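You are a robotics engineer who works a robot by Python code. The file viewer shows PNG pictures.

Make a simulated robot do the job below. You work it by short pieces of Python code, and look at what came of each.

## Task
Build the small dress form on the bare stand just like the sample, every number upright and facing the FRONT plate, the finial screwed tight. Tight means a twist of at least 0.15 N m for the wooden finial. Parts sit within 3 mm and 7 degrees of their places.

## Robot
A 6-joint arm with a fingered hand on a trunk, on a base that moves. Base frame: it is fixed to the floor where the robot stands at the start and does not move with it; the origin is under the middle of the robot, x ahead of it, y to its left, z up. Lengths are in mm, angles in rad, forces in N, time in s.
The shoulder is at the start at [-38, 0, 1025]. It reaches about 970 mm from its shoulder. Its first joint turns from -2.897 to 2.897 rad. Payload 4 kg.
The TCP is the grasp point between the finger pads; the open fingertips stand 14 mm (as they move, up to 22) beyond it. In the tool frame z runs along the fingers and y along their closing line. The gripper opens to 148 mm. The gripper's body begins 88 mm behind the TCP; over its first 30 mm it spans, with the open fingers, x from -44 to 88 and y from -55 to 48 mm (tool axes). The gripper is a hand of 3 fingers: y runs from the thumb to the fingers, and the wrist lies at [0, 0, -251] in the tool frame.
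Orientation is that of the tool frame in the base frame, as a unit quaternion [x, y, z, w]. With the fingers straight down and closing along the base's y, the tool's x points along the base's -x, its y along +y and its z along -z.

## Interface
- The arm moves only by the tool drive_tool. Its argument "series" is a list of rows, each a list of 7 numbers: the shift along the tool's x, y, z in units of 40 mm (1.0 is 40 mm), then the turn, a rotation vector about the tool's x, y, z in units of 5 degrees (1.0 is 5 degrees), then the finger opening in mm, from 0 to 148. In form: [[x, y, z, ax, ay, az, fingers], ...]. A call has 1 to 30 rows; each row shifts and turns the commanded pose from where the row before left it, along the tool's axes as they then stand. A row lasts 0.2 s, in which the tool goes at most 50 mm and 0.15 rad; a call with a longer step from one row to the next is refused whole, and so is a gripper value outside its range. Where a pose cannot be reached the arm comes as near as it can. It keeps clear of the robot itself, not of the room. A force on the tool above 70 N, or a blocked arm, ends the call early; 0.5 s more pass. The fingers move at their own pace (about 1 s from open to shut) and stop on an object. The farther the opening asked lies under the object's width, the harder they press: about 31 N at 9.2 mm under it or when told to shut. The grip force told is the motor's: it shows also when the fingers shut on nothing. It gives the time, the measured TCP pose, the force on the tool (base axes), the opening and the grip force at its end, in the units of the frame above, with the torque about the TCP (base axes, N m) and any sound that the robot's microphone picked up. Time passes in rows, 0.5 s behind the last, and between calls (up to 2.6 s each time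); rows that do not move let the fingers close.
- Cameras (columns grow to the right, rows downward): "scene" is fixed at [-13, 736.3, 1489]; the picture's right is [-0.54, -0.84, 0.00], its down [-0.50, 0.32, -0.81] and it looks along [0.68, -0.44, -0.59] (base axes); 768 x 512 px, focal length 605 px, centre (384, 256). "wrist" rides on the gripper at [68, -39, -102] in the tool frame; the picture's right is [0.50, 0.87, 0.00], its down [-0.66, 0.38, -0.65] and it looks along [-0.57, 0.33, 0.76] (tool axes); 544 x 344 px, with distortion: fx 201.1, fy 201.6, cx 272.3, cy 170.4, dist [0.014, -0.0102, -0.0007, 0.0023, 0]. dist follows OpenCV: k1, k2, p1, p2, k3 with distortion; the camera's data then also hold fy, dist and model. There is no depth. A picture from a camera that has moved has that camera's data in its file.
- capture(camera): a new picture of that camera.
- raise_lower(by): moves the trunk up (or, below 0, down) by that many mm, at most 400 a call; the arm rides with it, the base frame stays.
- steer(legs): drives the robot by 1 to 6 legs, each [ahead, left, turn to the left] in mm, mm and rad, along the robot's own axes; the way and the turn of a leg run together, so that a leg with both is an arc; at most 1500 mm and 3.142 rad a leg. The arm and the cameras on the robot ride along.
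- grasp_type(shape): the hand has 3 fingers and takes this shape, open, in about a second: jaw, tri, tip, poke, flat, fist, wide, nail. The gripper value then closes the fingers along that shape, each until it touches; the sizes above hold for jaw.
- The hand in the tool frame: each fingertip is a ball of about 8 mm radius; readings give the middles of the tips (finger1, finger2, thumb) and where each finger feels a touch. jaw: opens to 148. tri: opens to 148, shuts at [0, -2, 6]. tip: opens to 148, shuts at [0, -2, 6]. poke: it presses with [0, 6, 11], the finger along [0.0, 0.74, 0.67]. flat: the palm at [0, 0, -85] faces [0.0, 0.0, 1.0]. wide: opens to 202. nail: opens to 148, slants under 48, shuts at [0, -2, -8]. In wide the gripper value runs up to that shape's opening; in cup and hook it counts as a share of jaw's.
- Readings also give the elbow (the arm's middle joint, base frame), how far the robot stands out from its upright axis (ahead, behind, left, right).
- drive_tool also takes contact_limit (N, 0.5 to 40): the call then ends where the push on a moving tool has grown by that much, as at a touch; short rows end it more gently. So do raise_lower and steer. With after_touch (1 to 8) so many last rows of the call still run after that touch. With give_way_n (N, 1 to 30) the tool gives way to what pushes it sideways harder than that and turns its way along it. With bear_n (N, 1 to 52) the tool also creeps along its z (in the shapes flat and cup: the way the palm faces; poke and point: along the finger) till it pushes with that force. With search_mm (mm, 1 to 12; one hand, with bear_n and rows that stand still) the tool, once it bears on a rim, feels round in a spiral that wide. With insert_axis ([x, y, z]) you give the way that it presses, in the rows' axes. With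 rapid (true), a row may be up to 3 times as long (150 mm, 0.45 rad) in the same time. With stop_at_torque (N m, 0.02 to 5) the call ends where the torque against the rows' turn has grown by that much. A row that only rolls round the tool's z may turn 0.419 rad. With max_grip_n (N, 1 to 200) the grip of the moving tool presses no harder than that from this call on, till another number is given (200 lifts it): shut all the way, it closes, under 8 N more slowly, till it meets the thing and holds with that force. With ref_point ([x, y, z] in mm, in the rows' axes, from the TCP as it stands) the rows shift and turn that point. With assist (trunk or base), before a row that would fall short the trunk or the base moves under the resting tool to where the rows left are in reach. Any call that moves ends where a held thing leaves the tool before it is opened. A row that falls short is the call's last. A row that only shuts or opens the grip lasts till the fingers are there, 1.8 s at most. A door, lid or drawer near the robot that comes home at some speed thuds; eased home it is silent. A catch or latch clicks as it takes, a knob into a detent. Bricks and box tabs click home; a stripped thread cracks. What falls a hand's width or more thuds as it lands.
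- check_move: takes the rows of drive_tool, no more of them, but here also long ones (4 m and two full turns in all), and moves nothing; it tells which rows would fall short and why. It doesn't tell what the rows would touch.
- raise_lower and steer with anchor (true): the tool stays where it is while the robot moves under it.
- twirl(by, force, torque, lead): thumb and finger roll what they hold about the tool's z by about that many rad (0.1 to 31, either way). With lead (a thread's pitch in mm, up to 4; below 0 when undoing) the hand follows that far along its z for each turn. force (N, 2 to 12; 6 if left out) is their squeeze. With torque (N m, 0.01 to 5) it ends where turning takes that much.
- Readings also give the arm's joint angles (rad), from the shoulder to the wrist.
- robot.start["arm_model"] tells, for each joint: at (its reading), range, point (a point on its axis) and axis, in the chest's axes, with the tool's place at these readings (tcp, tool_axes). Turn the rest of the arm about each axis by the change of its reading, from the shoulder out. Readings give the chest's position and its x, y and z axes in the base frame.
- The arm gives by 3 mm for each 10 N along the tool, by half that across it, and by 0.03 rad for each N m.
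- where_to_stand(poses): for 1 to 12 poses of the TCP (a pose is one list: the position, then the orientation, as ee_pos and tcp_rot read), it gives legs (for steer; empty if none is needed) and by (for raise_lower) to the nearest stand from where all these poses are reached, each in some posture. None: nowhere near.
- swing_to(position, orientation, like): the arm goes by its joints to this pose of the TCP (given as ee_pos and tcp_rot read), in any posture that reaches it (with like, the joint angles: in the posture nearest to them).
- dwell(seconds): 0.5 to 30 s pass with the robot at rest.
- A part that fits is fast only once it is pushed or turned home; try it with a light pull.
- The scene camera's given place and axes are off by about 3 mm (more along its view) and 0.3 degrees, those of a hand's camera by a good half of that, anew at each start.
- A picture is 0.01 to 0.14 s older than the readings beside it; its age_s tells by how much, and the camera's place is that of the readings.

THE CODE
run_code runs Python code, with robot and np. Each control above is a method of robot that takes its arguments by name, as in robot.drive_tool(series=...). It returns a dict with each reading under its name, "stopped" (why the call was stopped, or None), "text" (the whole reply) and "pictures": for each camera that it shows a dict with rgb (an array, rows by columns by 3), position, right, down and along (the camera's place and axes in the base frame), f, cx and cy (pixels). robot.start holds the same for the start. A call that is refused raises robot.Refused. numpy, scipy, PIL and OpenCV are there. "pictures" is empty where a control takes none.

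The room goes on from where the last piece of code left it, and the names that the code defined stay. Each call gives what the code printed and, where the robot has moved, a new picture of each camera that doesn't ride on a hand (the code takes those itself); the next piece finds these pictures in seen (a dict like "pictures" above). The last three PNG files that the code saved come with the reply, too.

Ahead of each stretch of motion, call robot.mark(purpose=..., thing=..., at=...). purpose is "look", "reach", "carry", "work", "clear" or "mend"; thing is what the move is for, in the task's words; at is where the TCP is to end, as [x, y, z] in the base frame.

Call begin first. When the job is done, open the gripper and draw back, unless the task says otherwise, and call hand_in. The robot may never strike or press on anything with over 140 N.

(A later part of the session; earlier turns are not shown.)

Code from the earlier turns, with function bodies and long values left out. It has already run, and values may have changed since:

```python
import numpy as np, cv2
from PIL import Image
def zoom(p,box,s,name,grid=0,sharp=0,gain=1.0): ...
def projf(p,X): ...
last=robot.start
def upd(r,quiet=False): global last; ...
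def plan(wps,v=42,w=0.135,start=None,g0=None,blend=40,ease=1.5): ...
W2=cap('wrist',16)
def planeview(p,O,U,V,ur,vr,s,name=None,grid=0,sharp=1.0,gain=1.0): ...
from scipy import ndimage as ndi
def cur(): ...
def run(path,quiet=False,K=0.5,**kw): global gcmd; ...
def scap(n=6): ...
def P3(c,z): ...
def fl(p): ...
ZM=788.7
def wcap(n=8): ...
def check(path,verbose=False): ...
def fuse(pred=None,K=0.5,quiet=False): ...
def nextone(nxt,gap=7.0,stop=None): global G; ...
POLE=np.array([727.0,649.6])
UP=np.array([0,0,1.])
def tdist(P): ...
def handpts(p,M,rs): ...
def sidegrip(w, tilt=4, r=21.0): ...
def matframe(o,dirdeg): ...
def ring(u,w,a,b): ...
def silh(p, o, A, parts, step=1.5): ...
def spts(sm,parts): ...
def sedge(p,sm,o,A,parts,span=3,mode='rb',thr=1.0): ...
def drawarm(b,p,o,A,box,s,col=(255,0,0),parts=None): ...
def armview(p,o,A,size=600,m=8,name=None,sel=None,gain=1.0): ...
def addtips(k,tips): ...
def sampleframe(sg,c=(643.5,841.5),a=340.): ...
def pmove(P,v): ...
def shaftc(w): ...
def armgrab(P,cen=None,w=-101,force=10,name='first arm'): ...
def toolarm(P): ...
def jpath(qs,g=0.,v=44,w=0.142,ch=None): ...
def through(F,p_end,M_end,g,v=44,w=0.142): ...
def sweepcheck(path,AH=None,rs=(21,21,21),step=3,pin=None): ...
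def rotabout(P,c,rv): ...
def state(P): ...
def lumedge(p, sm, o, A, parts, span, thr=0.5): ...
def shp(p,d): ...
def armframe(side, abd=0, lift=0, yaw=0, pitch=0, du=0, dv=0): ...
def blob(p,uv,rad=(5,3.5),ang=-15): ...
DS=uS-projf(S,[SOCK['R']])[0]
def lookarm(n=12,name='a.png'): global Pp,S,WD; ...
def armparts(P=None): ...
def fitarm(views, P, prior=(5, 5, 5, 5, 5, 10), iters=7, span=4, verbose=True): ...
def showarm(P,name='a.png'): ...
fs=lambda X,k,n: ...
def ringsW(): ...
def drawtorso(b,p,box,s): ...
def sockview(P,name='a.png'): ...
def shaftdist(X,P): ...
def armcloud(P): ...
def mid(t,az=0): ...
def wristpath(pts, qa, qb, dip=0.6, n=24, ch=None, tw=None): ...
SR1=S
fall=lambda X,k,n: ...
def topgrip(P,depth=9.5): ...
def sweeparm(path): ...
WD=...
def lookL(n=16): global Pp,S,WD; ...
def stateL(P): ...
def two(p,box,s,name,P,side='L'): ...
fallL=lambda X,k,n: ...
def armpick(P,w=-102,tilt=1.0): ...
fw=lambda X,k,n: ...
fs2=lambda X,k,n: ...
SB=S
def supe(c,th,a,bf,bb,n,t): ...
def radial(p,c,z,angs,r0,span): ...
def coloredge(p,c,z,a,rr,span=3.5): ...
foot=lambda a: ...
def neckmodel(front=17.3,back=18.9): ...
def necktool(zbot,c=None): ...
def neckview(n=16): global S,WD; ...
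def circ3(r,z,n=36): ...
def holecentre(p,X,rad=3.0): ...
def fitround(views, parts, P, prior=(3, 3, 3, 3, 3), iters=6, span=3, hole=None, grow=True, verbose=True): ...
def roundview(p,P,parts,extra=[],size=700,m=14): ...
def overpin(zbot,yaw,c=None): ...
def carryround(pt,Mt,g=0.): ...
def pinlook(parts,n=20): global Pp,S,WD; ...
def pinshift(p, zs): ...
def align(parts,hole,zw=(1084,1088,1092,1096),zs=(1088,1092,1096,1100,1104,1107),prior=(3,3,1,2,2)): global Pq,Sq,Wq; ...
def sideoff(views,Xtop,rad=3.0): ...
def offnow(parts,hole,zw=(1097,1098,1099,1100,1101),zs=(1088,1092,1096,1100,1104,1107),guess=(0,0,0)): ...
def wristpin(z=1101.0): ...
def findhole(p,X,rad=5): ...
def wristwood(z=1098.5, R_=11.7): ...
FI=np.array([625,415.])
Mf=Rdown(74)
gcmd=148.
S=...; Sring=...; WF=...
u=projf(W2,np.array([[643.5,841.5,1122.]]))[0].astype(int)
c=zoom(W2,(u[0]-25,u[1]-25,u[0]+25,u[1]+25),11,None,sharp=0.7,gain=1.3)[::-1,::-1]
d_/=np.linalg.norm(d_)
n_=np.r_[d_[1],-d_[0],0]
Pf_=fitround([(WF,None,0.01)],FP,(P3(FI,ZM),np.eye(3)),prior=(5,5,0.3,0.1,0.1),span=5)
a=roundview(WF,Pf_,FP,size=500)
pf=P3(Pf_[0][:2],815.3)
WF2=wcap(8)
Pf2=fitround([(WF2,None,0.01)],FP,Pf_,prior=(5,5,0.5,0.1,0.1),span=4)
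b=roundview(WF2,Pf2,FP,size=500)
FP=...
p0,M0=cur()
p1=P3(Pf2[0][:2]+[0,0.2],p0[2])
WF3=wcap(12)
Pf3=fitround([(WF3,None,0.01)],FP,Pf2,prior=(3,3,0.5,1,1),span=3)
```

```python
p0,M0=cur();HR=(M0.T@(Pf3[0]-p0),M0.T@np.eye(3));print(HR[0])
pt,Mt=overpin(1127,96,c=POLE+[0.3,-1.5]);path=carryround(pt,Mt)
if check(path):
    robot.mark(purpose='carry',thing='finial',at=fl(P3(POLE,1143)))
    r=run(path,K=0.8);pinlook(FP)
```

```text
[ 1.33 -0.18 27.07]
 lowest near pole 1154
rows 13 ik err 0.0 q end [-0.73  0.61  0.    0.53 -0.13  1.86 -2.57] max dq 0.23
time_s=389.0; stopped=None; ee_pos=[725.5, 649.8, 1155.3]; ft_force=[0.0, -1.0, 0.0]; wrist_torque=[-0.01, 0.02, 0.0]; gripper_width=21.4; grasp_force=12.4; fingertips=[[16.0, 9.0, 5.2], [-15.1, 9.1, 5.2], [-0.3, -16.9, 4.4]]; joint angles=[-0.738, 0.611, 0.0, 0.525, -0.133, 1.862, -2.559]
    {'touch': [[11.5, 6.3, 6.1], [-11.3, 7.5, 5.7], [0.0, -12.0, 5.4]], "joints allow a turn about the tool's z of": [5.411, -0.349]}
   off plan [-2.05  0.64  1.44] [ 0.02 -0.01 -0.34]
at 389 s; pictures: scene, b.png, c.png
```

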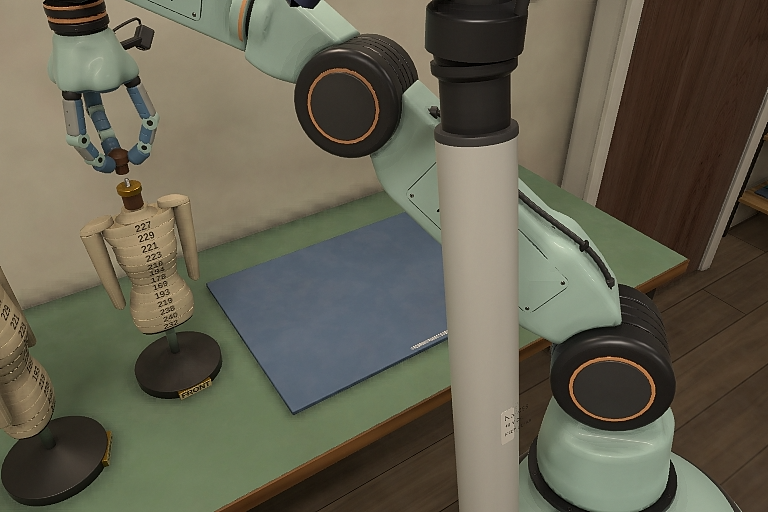

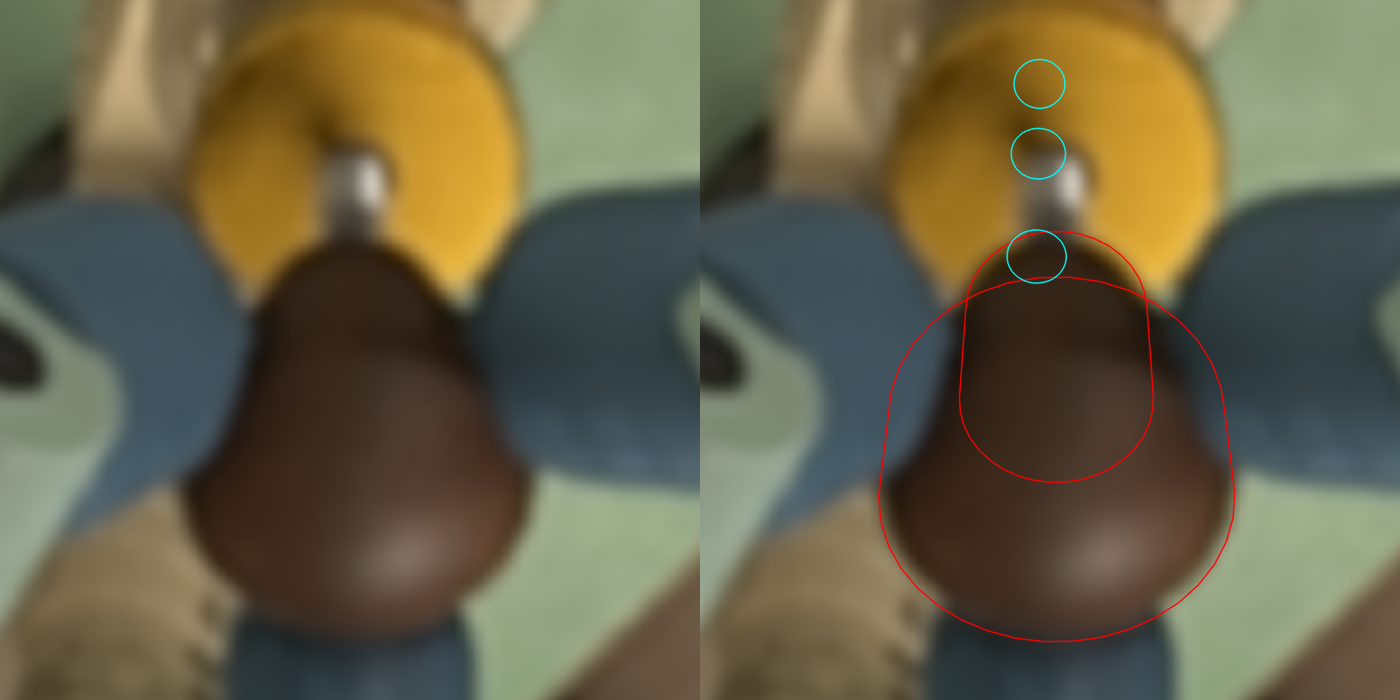

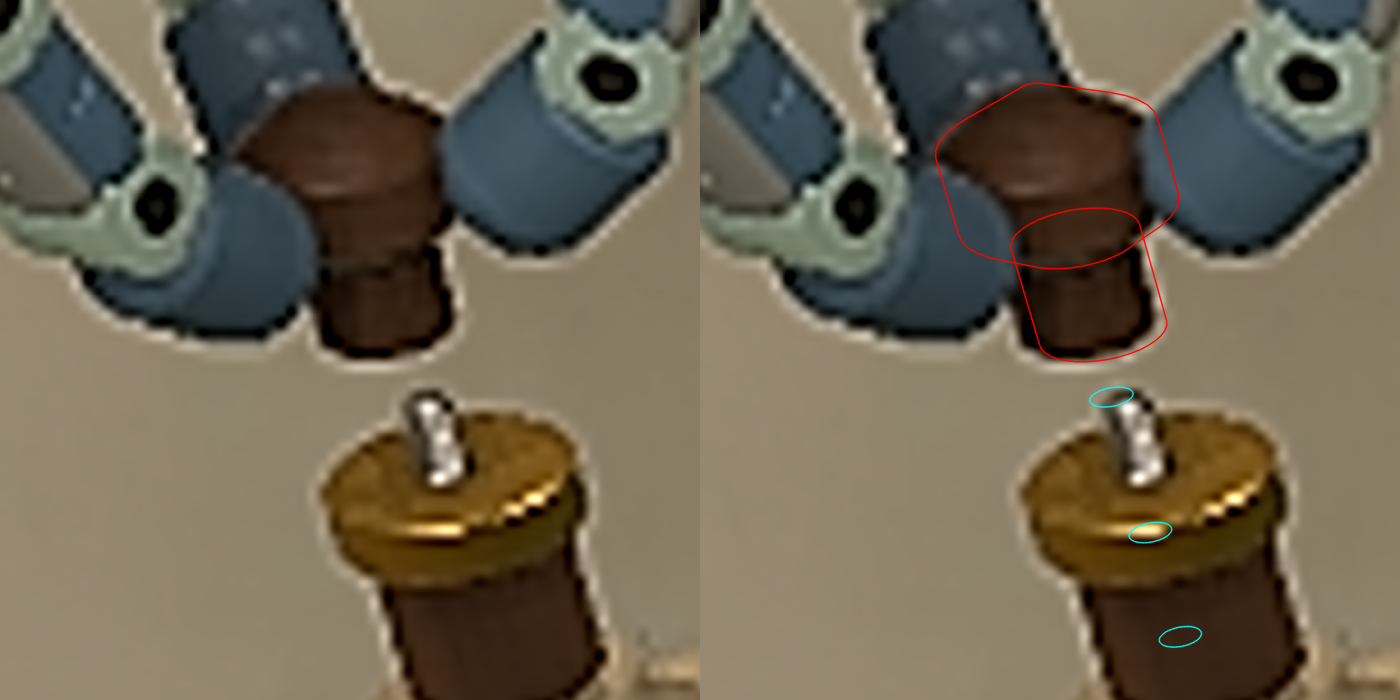

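```python
def axisprofile(p,z,half=14,c=None):
    c=POLE if c is None else c;d=c-p['position'][:2];d=d/np.linalg.norm(d);n=np.array([-d[1],d[0]]);s=np.arange(-half,half,0.05)
    uv=projf(p,np.c_[c+s[:,None]*n,np.full(len(s),z)]).astype(np.float32);return s,cv2.remap(p['rgb'].astype(np.float32),uv[None,:,0],uv[None,:,1],cv2.INTER_CUBIC)[0],n
def edges2(p,z,r,c0=0,win=2.5,chan=None):
    s,I,n=axisprofile(p,z,r+8);g=np.linalg.norm(ndi.gaussian_filter1d(I,8,axis=0,order=1),axis=1) if chan is None else np.abs(ndi.gaussian_filter1d(I@np.array(chan),8,order=1))
    e=[]
    for sg in (-1,1):
        m=np.abs(s-c0-sg*r)<win;e.append(s[m][g[m].argmax()])
    return round((e[0]+e[1])/2,2),round((e[1]-e[0])/2,2)
ims=[]
for p in (SR1,SB,Sring,S):
    d=POLE-p['position'][:2];d/=np.linalg.norm(d);ims.append(planeview(p,P3(POLE,0),np.r_[d[1],-d[0],0],UP,(-18,18),(1085,1160),11,grid=5,sharp=0.3))
Image.fromarray(np.ascontiguousarray(np.hstack(ims))).save('a.png')
print('scene stem',[edges2(S,z,7.3,2) for z in (1127,1129,1131)])
print('scene ring',[edges2(S,z,15,-1.5) for z in (1102,1104,1106)],'wood',[edges2(S,z,11.7,-1.5) for z in (1085,1088,1091)])
print('wrist pin',[edges2(WD,z,2.6,1.2,1.5,chan=(1,0,-1)) for z in (1108,1110,1112)],'ring',[edges2(WD,z,15,1.5,chan=(1,0,-1)) for z in (1104,1107)],'stem',[edges2(WD,z,6.5,1.5) for z in (1121,1123)])
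d=POLE-WD['position'][:2];d/=np.linalg.norm(d);planeview(WD,P3(POLE,0),np.r_[d[1],-d[0],0],UP,(-20,20),(1085,1175),10,'b.png',grid=5,sharp=0.3);print(np.degrees(np.arctan2(d[1],d[0])))
```

```text
scene stem [(np.float64(0.13), np.float64(6.88)), (np.float64(0.38), np.float64(7.73)), (np.float64(0.2), np.float64(7.85))]
scene ring [(np.float64(-1.85), np.float64(14.75)), (np.float64(-1.47), np.float64(14.68)), (np.float64(-1.82), np.float64(14.63))] wood [(np.float64(-1.97), np.float64(11.73)), (np.float64(-1.82), np.float64(11.68)), (np.float64(-1.7), np.float64(11.65))]
wrist pin [(np.float64(1.4), np.float64(3.3)), (np.float64(1.38), np.float64(3.18)), (np.float64(1.3), np.float64(3.05))] ring [(np.float64(1.68), np.float64(14.78)), (np.float64(1.63), np.float64(14.58))] stem [(np.float64(1.5), np.float64(6.05)), (np.float64(1.5), np.float64(6.7))]
124.82356683827196
at 389 s; pictures: a.png, b.png
```

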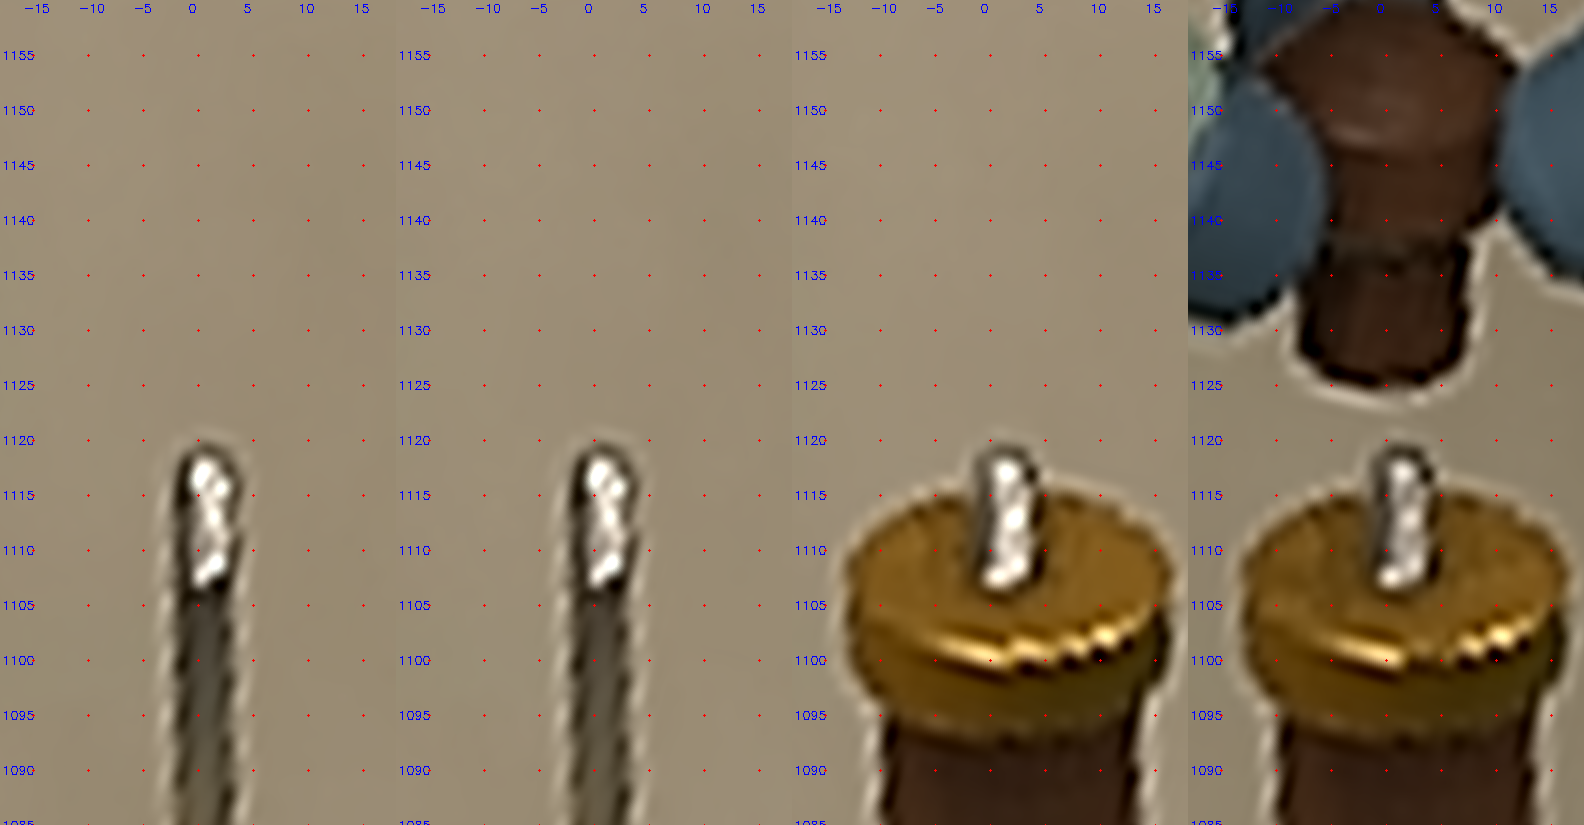

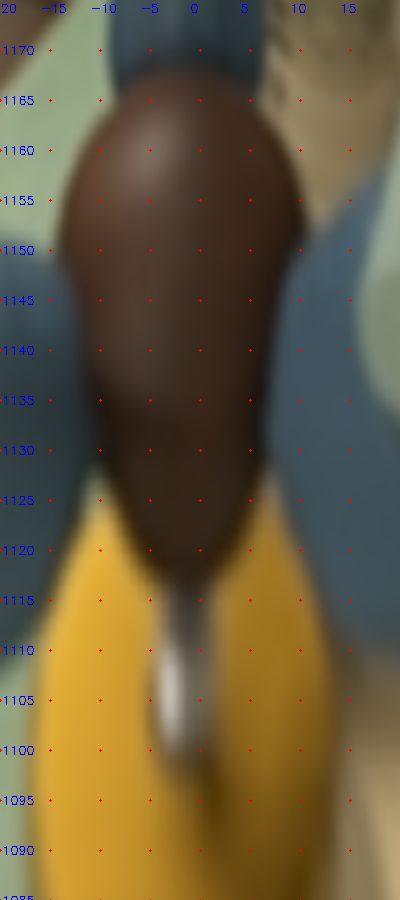

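```python
p0,M0=cur();print(np.degrees(M0[:2,2]));d=np.array([1.45,-1.85,-6.5])
r=run([(p0+d*[0.7,0.7,0.35],M0,0.),(p0+d*[1,1,0.8],M0,0.),(p0+d,M0,0.)],K=0.0,contact_limit=2)
def finlook(z0):
    global WD,S
    WD=wcap(20);S=shp(scap(24),DS);ims=[]
    for p,zr in ((S,(1085,1160)),(WD,(1090,1165))):
        d=POLE-p['position'][:2];d/=np.linalg.norm(d);ims.append(planeview(p,P3(POLE,0),np.r_[d[1],-d[0],0],UP,(-22,22),zr,12,grid=5,sharp=0.3))
    Image.fromarray(np.ascontiguousarray(np.hstack(ims))).save('a.png')
    f=lambda L:np.round(np.array(L,float),2).tolist()
    print('scene stem',f([edges2(S,z0+k,7.3,-1) for k in (0,1.5,3,4.5)]),'wood',f([edges2(S,z,11.7,-1.5) for z in (1085,1088,1091)]))
    print('wrist ring',f([edges2(WD,z,15,1.5,chan=(1,0,-1)) for z in (1100,1104,1107)]),'stem',f([edges2(WD,z0+k,6.2,1.5) for k in (-7,-6,-5)]),'head',f([edges2(WD,z0+k,12.3,1.5) for k in (25,27)]))
finlook(1121.8)
```

```text
[0.01 0.01]
time_s=390.0; stopped=None; ee_pos=[725.9, 649.0, 1148.5]; ft_force=[0.0, 0.6, -0.8]; wrist_torque=[0.03, 0.0, 0.0]; gripper_width=21.4; grasp_force=11.7; fingertips=[[16.0, 9.0, 5.2], [-15.1, 9.1, 5.2], [-0.3, -16.9, 4.4]]; joint angles=[-0.731, 0.588, 0.0, 0.586, -0.131, 1.82, -2.559]
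    {'touch': [[10.6, 5.7, 6.2], [-10.9, 7.4, 6.5], [0.5, -11.4, 5.6]], "joints allow a turn about the tool's z of": [5.411, -0.349]}
   off plan [-0.05  1.38 -0.04] [-0.03 -0.03 -0.03]
scene stem [[-1.55, 7.55], [-1.62, 7.73], [-1.6, 7.6], [-1.37, 7.73]] wood [[-1.97, 11.73], [-1.82, 11.68], [-1.7, 11.65]]
wrist ring [[0.6, 16.3], [1.75, 13.15], [1.48, 12.53]] stem [[1.4, 7.65], [1.4, 7.8], [1.4, 8.05]] head [[1.58, 12.08], [1.58, 11.33]]
at 390 s; pictures: scene, a.png
```

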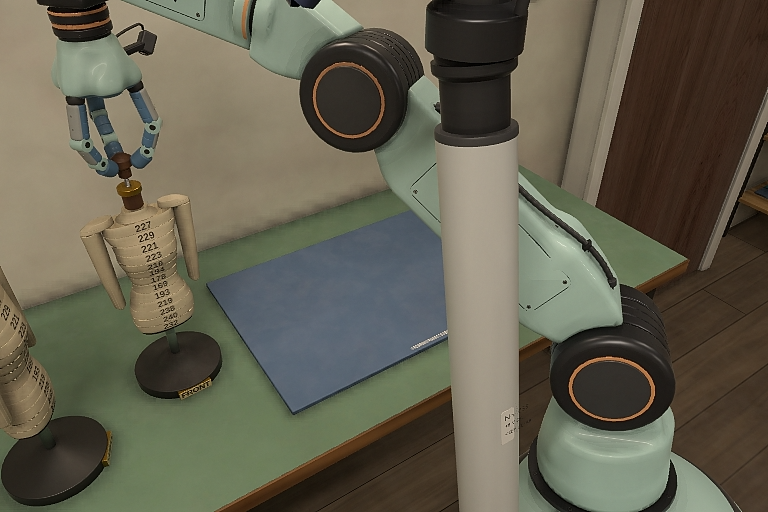

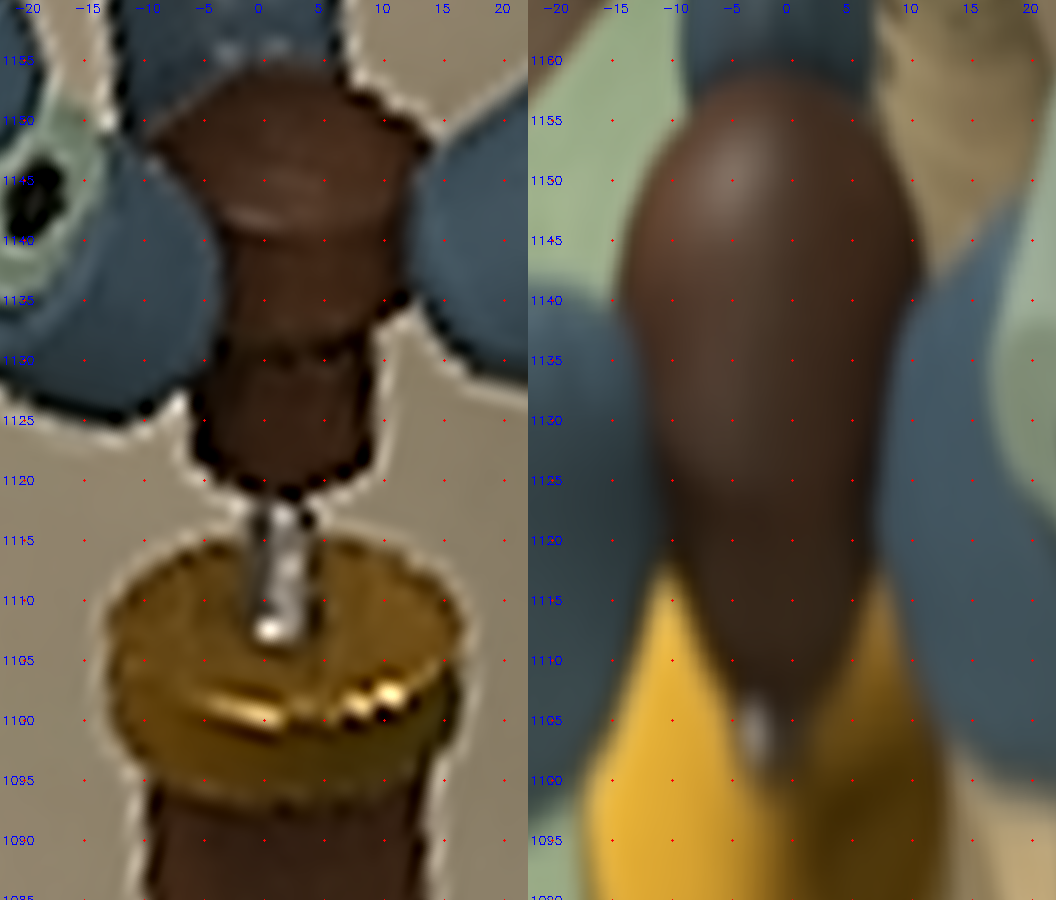

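```python
p0,M0=cur()
r=run([(p0-UP*d,M0,0.) for d in (1.5,3,4.5,6,7.5,9,10.5,12,13.5)],K=0.3,contact_limit=2.0)
print(cur()[0]-p0);finlook(1117)
```

```text
time_s=391.8; stopped=stopped in row 7: the force on the tool changed by as much as was asked; the commanded pose now lies on the row's line, as far along as the tool got; ee_pos=[726.9, 648.5, 1139.9]; ft_force=[-1.5, 2.9, -1.6]; wrist_torque=[0.02, 0.01, 0.03]; gripper_width=21.3; grasp_force=11.9; fingertips=[[15.3, 8.8, 5.4], [-16.6, 9.3, 6.1], [-0.3, -16.9, 4.4]]; joint angles=[-0.728, 0.569, 0.0, 0.648, -0.129, 1.78, -2.557]
    {'touch': [[11.3, 7.0, 5.9], [-10.6, 6.6, 5.9], [0.4, -12.2, 5.8]], "joints allow a turn about the tool's z of": [5.411, -0.349], 'stopped in row 7': "the force on the tool changed by as much as was asked; the commanded pose now lies on the row's line, as far along as the tool got"}
[ 0.64  0.56 -8.3 ]
scene stem [[-1.4, 7.7], [-1.5, 7.55], [-1.42, 7.48], [-1.82, 7.23]] wood [[-1.97, 11.73], [-1.87, 11.73], [-1.7, 11.65]]
wrist ring [[1.48, 12.53], [1.48, 12.53], [1.48, 12.53]] stem [[0.7, 7.9], [0.8, 8.0], [1.03, 8.23]] head [[0.65, 10.95], [1.03, 10.28]]
at 392 s; pictures: scene, a.png
```

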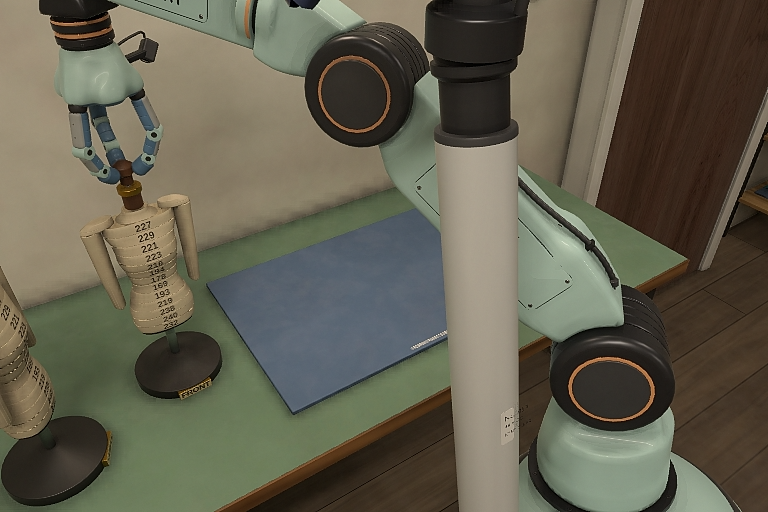

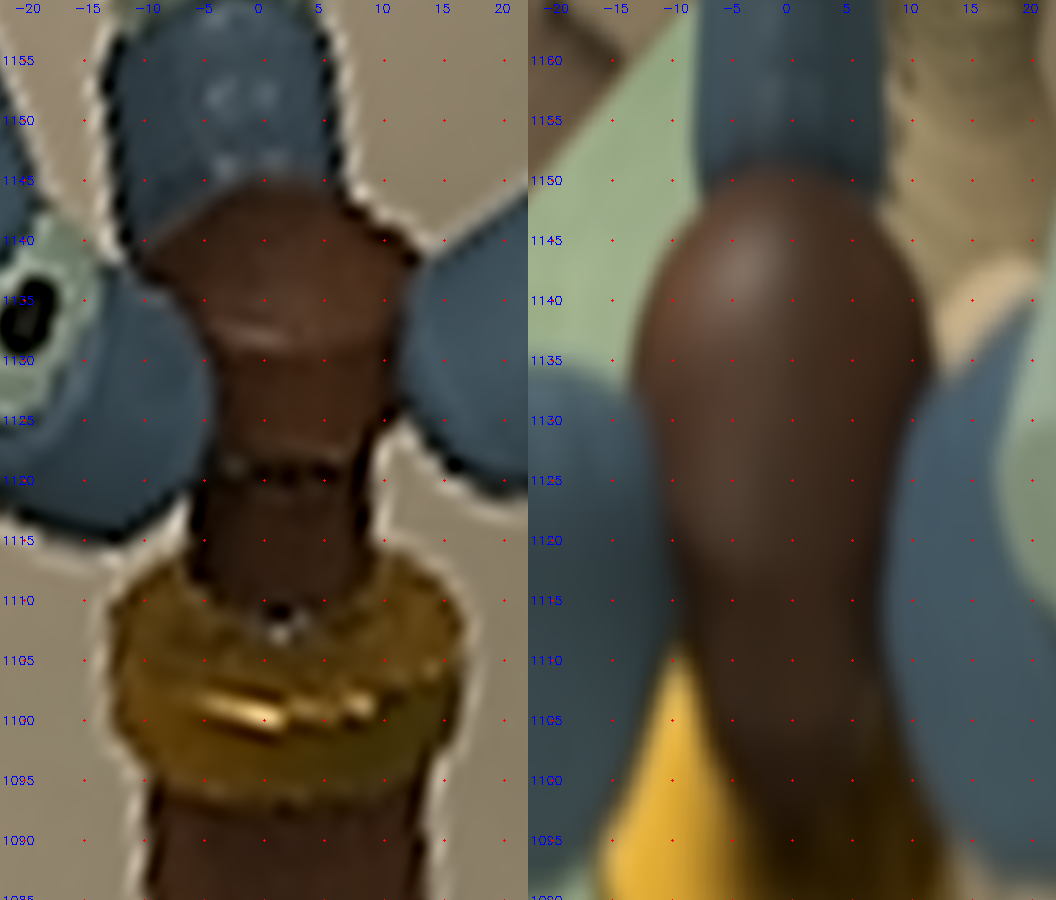

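```python
robot.mark(purpose='work',thing='finial',at=fl(P3(POLE,1135)))
p0,M0=cur();p1=p0+[-0.4,0.8,-0.3]
r=run([(p1,M0,0.)]*4,K=0.0);print(r['text'][:330])
```

```text
time_s=392.7; stopped=None; ee_pos=[726.7, 648.7, 1139.8]; ft_force=[-0.4, 0.5, -0.4]; wrist_torque=[0.01, -0.02, 0.01]; gripper_width=21.4; grasp_force=12.4; fingertips=[[15.3, 8.8, 5.4], [-16.6, 9.3, 6.1], [-0.3, -16.9, 4.4]]; joint angles=[-0.73, 0.569, 0.0, 0.649, -0.129, 1.778, -2.555]
    {'mean force': [-0.98, 0.66, -0.81], 'touch': [[10.8, 7.2, 5.5], [-10.3, 6.7, 6.3], [0.1, -12.0, 5.7]], "joints allow a turn about the tool's z of": [5.411, -0.349]}
   off plan [ 0.27 -0.63  0.2 ] [-0.04 -0.06 -0.02]
time_s: 392.7
ee_pos: [726.7, 648.7, 1139.8]
tcp_rot: [0.741, -0.671, 0.001, -0.001]
ft_force: [-0.4, 0.5, -0.4]
mean force: [-0.98, 0.66, -0.81]
wrist_torque: [0.01, -0.02, 0.01]
gripper_width: 21.4
grasp_force: 12.4
shape: tip
fingertips: [[15.3, 8.8, 5.4], [-16.6, 9.3, 6.1], [-0.3, -16.9, 4.4]]
touch: [[10.8, 7.2, 5.5], [-10.
at 393 s; pictures: scene
```

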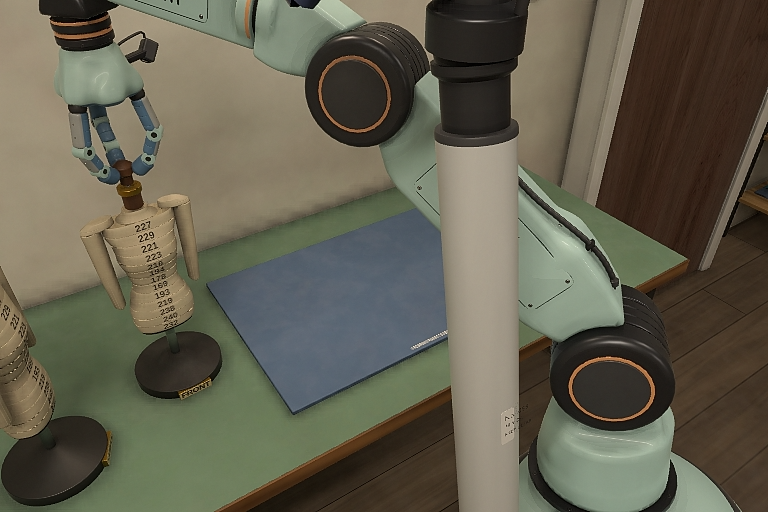

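```python
Sf0=shp(scap(24),DS);z0=last['ee_pos'][2];p0,M0=cur()
def turnrows(total,step,g,first=(0,0,0)):
    n=int(np.ceil(abs(total)/step))+1;w=np.ones(n);w[0]=w[-1]=0.5;a=w/w.sum()*total
    return [[float(x) for x in np.r_[np.array(first)/40 if i==0 else np.zeros(3),0,0,a[i]/np.radians(5),g]] for i in range(n)]
r=robot.drive_tool(series=turnrows(5.3,0.33,0.,first=M0.T@np.array([-0.3,0.25,0])),bear_n=2,stop_at_torque=0.1);upd(r);fuse()
print(r['text'][:260]);print(last['ee_pos'][2]-z0)
S=shp(scap(24),DS);ims=[]
for p in (Sf0,S):
    d=POLE-p['position'][:2];d/=np.linalg.norm(d);ims.append(planeview(p,P3(POLE,0),np.r_[d[1],-d[0],0],UP,(-22,22),(1085,1160),12,grid=5,sharp=0.3))
Image.fromarray(np.ascontiguousarray(np.hstack(ims))).save('a.png')
```

```text
time_s=396.7; stopped=None; ee_pos=[727.4, 649.8, 1137.7]; ft_force=[0.4, 0.7, 2.0]; wrist_torque=[-0.03, 0.03, 0.02]; gripper_width=22.2; grasp_force=11.8; fingertips=[[16.9, 8.5, 4.9], [-15.6, 9.2, 4.6], [-0.3, -16.9, 4.4]]; joint angles=[-0.73, 0.564, 0.0, 0.661, -0.126, 1.77, 2.742]
    {'touch': [[10.7, 5.8, 5.6], [-10.1, 7.4, 6.0], [0.6, -11.5, 4.6]], "joints allow a turn about the tool's z of": [0.175, -5.76]}
time_s: 396.7
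ee_pos: [727.4, 649.8, 1137.7]
tcp_rot: [0.971, -0.24, -0.001, -0.002]
ft_force: [0.4, 0.7, 2.0]
wrist_torque: [-0.03, 0.03, 0.02]
gripper_width: 22.2
grasp_force: 11.8
shape: tip
fingertips: [[16.9, 8.5, 4.9], [-15.6, 9.2, 4.6], [-0.3, -16.9, 4.
-2.099999999999909
at 397 s; pictures: scene, a.png
```

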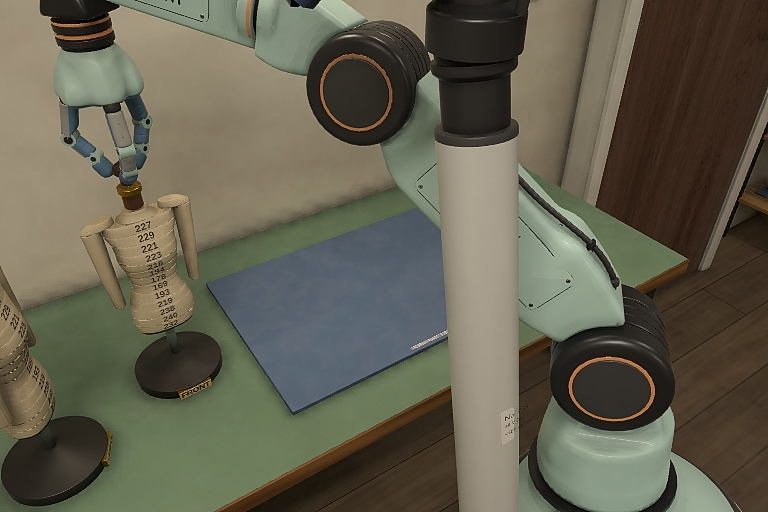

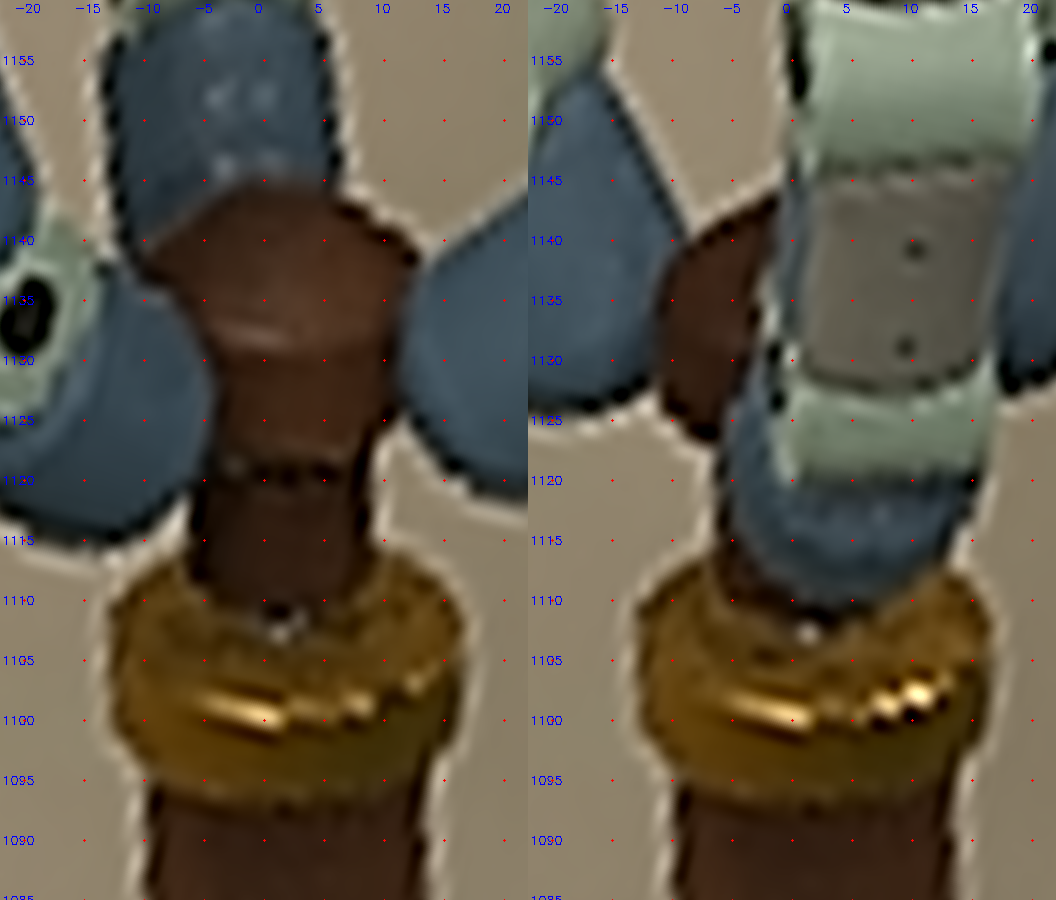

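```python
def stemview(pics,name='a.png',zr=(1095,1150)):
    ims=[]
    for p in pics:
        d=POLE-p['position'][:2];d/=np.linalg.norm(d);ims.append(planeview(p,P3(POLE,0),np.r_[d[1],-d[0],0],UP,(-18,20),zr,13,grid=5,sharp=0.3))
    Image.fromarray(np.ascontiguousarray(np.hstack(ims[-3:]))).save(name)
def stemfoot(p):
    # height (in the pin's plane) of the finial's top, its chamfer line and the stem's lower rim
    d=POLE-p['position'][:2];d/=np.linalg.norm(d);n=np.array([-d[1],d[0]]);zs=np.arange(1098,1152,0.05);out=[]
    I=0
    for s in (-6,-5,3,4.2):
        uv=projf(p,np.c_[np.tile(POLE+(s-1.4+0.9)*n,(len(zs),1)),zs]).astype(np.float32);I=I+cv2.remap(p['rgb'].astype(np.float32),uv[None,:,0],uv[None,:,1],cv2.INTER_CUBIC)[0][:,1]
    g=ndi.gaussian_filter1d(I,12,order=1);m=(zs>1103)&(zs<1113);return round(float(zs[m][g[m].argmin()]),2)
def windback(total,up=0.0):
    global gcmd
    rows=[[0,0,0,0,0,0,34.]]+turnrows(-total,0.415,34.,first=(0,0,-up))
    r=robot.drive_tool(series=rows);upd(r);gcmd=34.;fuse();return r
r=windback(5.45,up=0.8)
Sf1=shp(scap(24),DS);stemview([Sf0,Sf1]);print(stemfoot(Sf0),stemfoot(Sf1),cur()[0])
WF5=wcap(12);Pf5=fitround([(WF5,lambda X,n:X[:,2]>14,0.01)],FP,(P3(POLE+[0,-1.4],1111.7),np.eye(3)),prior=(3,3,0.1,0.1,0.1),span=3);print(Pf5[0][:2]-cur()[0][:2])
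Image.fromarray(roundview(WF5,Pf5,FP,m=25)).save('b.png')
```

```text
time_s=401.0; stopped=None; ee_pos=[726.6, 649.8, 1138.2]; ft_force=[-0.1, -0.4, -0.1]; wrist_torque=[0.04, 0.02, -0.02]; gripper_width=34.9; grasp_force=0.2; fingertips=[[21.9, 11.7, 6.1], [-21.0, 12.5, 5.7], [-0.4, -25.3, 6.0]]; joint angles=[-0.731, 0.569, 0.0, 0.651, -0.129, 1.775, -2.71]
    {"joints allow a turn about the tool's z of": [5.585, -0.175]}
1109.5 1109.0 [ 726.8   650.14 1138.46]
 fit [ 1.03 -0.86 -0.    0.   -0.   -0.15 -0.   -0.  ] [85]
[ 1.24 -2.81]
at 401 s; pictures: scene, a.png, b.png
```

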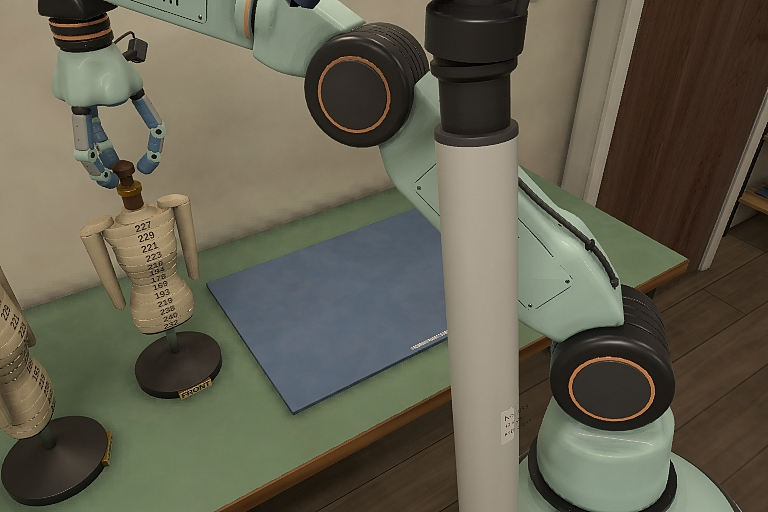

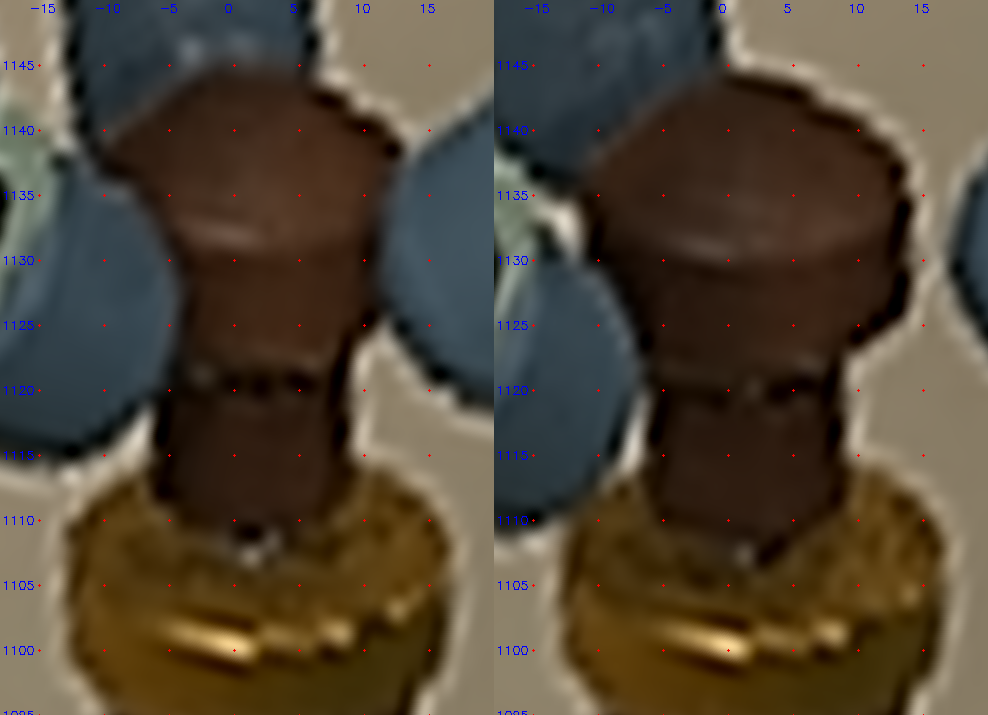

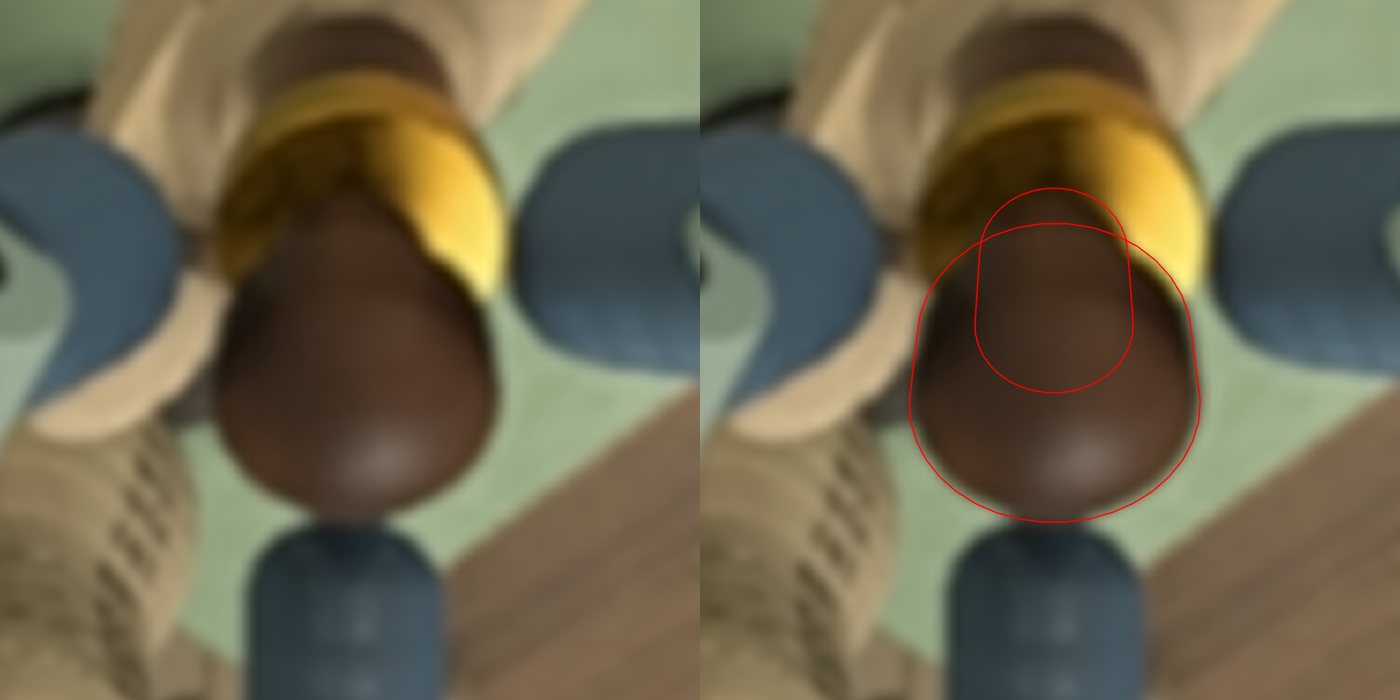

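```python
def regrip(d=(0,0,0),force=10):
    global gcmd
    M=cur()[1];rows=[[float(x) for x in np.r_[M.T@np.array(d)/40,0,0,0,30.]]] if np.any(d) else []
    r=robot.drive_tool(series=rows+[[0,0,0,0,0,0,0.]]*2,max_grip_n=force);upd(r,True);gcmd=0.;fuse();print('grip',r['ft_force'],r.get('mean force'),r['grasp_force'],r['fingertips']);return r
def stroke(total,step,lim,lead=0.85,centre=True):
    F=np.array(last.get('mean force') or last['ft_force'])*0.5+np.array(last['ft_force'])*0.5;M=cur()[1]
    d=np.clip(np.r_[F[:2],0]/3.5,-1,1)*centre;rows=turnrows(total,step,0.,first=M.T@d)
    for row in rows: row[2]+=lead*np.radians(row[5]*5)/(2*np.pi)/40
    j0=last['joint angles'][6];r=robot.drive_tool(series=rows,stop_at_torque=lim);upd(r);fuse();print('  turned %.2f rad'%(r['joint angles'][6]-j0),'shift',d.round(2));return r
r=regrip((0.1,-0.8,0))
r=stroke(5.5,0.4,0.1)
if not r['stopped']:
    r=windback(5.5);Sf2=shp(scap(24),DS);stemview([Sf0,Sf1,Sf2]);print(stemfoot(Sf2))
```

```text
grip [-0.8, 1.3, 0.9] [-1.44, -0.28, 0.28] 9.9 [[14.2, 9.1, 3.6], [-14.0, 8.4, 3.8], [0.5, -18.2, 3.8]]
time_s=405.8; stopped=None; ee_pos=[727.0, 648.1, 1137.8]; ft_force=[-0.9, -1.9, 1.5]; wrist_torque=[0.01, 0.01, 0.02]; gripper_width=27.8; grasp_force=9.5; fingertips=[[14.2, 9.1, 3.6], [-14.0, 8.4, 3.8], [0.5, -18.2, 3.8]]; joint angles=[-0.73, 0.562, 0.0, 0.67, -0.129, 1.765, 2.793]
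    {'touch': [[10.9, 6.3, 5.5], [-11.0, 6.2, 5.0], [-0.1, -14.0, 5.4]], "joints allow a turn about the tool's z of": [0.175, -5.76]}
  turned 5.50 rad shift [-0.32  0.15  0.  ]
time_s=409.8; stopped=None; ee_pos=[726.8, 648.2, 1137.6]; ft_force=[-0.5, 0.2, -0.2]; wrist_torque=[-0.02, 0.0, 0.01]; gripper_width=33.3; grasp_force=0.0; fingertips=[[21.2, 11.7, 6.1], [-21.0, 11.7, 6.4], [-0.1, -25.4, 6.0]]; joint angles=[-0.73, 0.564, 0.0, 0.665, -0.131, 1.768, -2.71]
    {"joints allow a turn about the tool's z of": [5.585, -0.175]}
1107.9
at 410 s; pictures: scene, a.png
```

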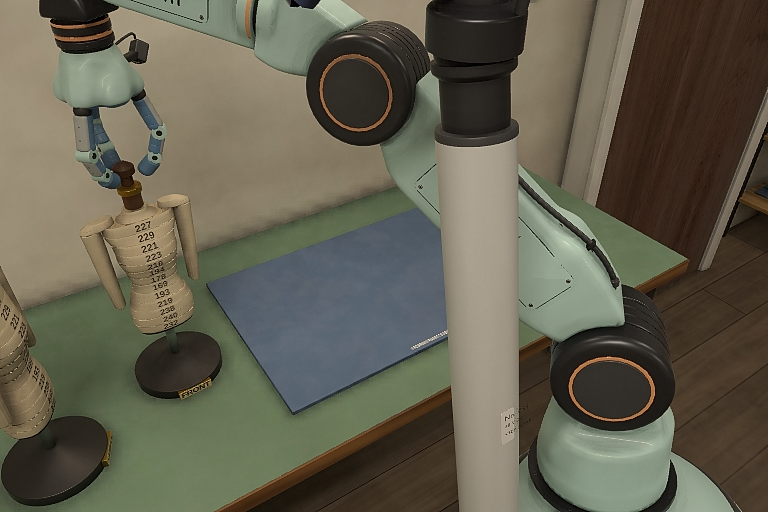

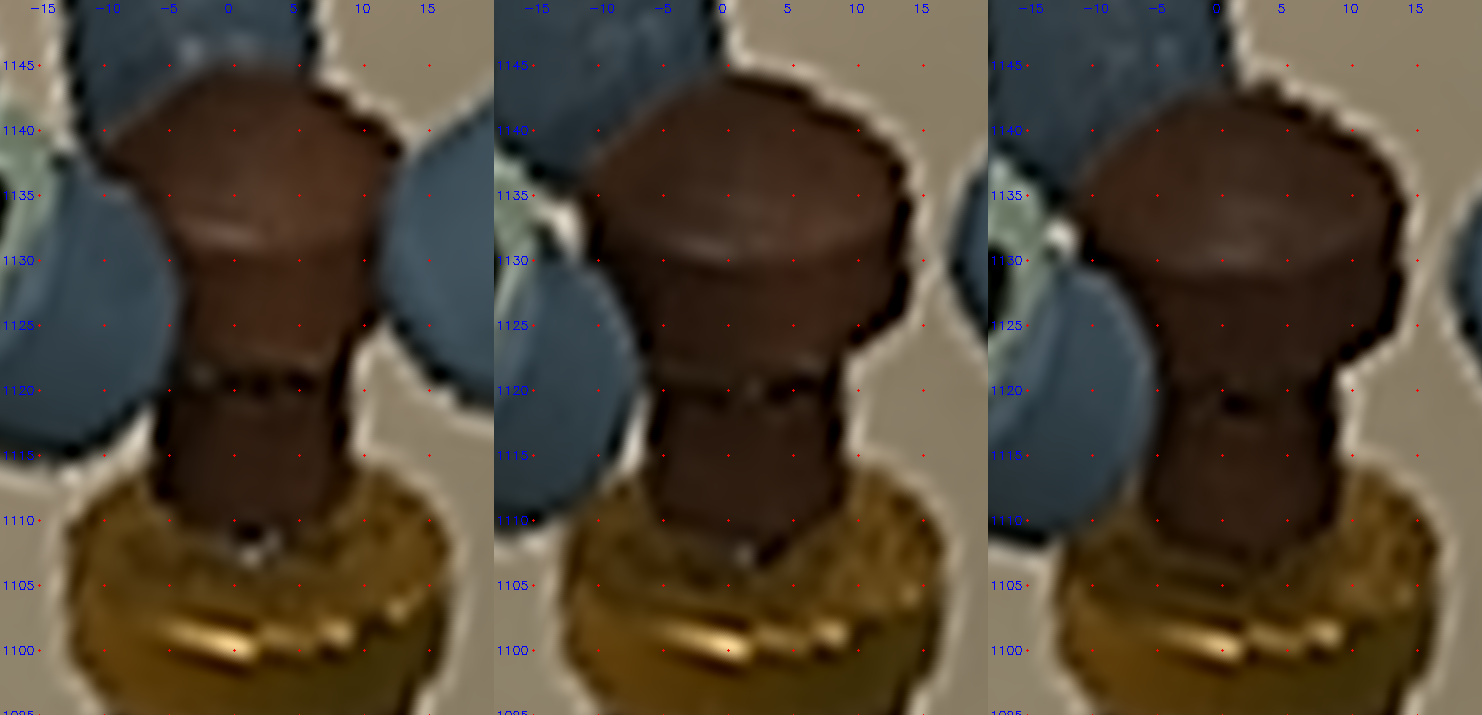

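```python
r=regrip((-0.2,0.0,-0.8))
r=stroke(5.5,0.4,0.1,lead=1.0)
if not r['stopped']:
    r=windback(5.5);Sf3=shp(scap(24),DS);stemview([Sf1,Sf2,Sf3]);print(stemfoot(Sf3))
```

```text
grip [-0.4, -0.3, -0.1] [-0.64, -0.52, -0.02] 10.2 [[14.9, 8.8, 3.6], [-16.3, 8.9, 4.4], [-0.2, -18.7, 3.7]]
time_s=415.0; stopped=None; ee_pos=[727.6, 647.6, 1135.6]; ft_force=[1.9, -0.8, 0.5]; wrist_torque=[0.0, -0.03, 0.04]; gripper_width=27.5; grasp_force=10.0; fingertips=[[15.9, 8.2, 3.9], [-16.3, 8.9, 4.4], [-0.2, -18.7, 3.7]]; joint angles=[-0.73, 0.552, 0.0, 0.695, -0.129, 1.749, 2.798]
    {'touch': [[10.9, 6.5, 5.6], [-11.2, 6.0, 5.2], [-0.9, -12.4, 4.9]], "joints allow a turn about the tool's z of": [0.175, -5.76]}
  turned 5.50 rad shift [-0.15 -0.12  0.  ]
time_s=419.1; stopped=None; ee_pos=[727.8, 648.0, 1136.0]; ft_force=[0.4, 0.5, -0.1]; wrist_torque=[-0.01, -0.01, 0.02]; gripper_width=33.3; grasp_force=0.1; fingertips=[[21.3, 11.6, 6.1], [-20.9, 11.7, 5.5], [0.4, -24.5, 6.0]]; joint angles=[-0.728, 0.56, 0.0, 0.677, -0.127, 1.759, -2.71]
    {"joints allow a turn about the tool's z of": [5.585, -0.175]}
1106.55
at 419 s; pictures: scene, a.png
```

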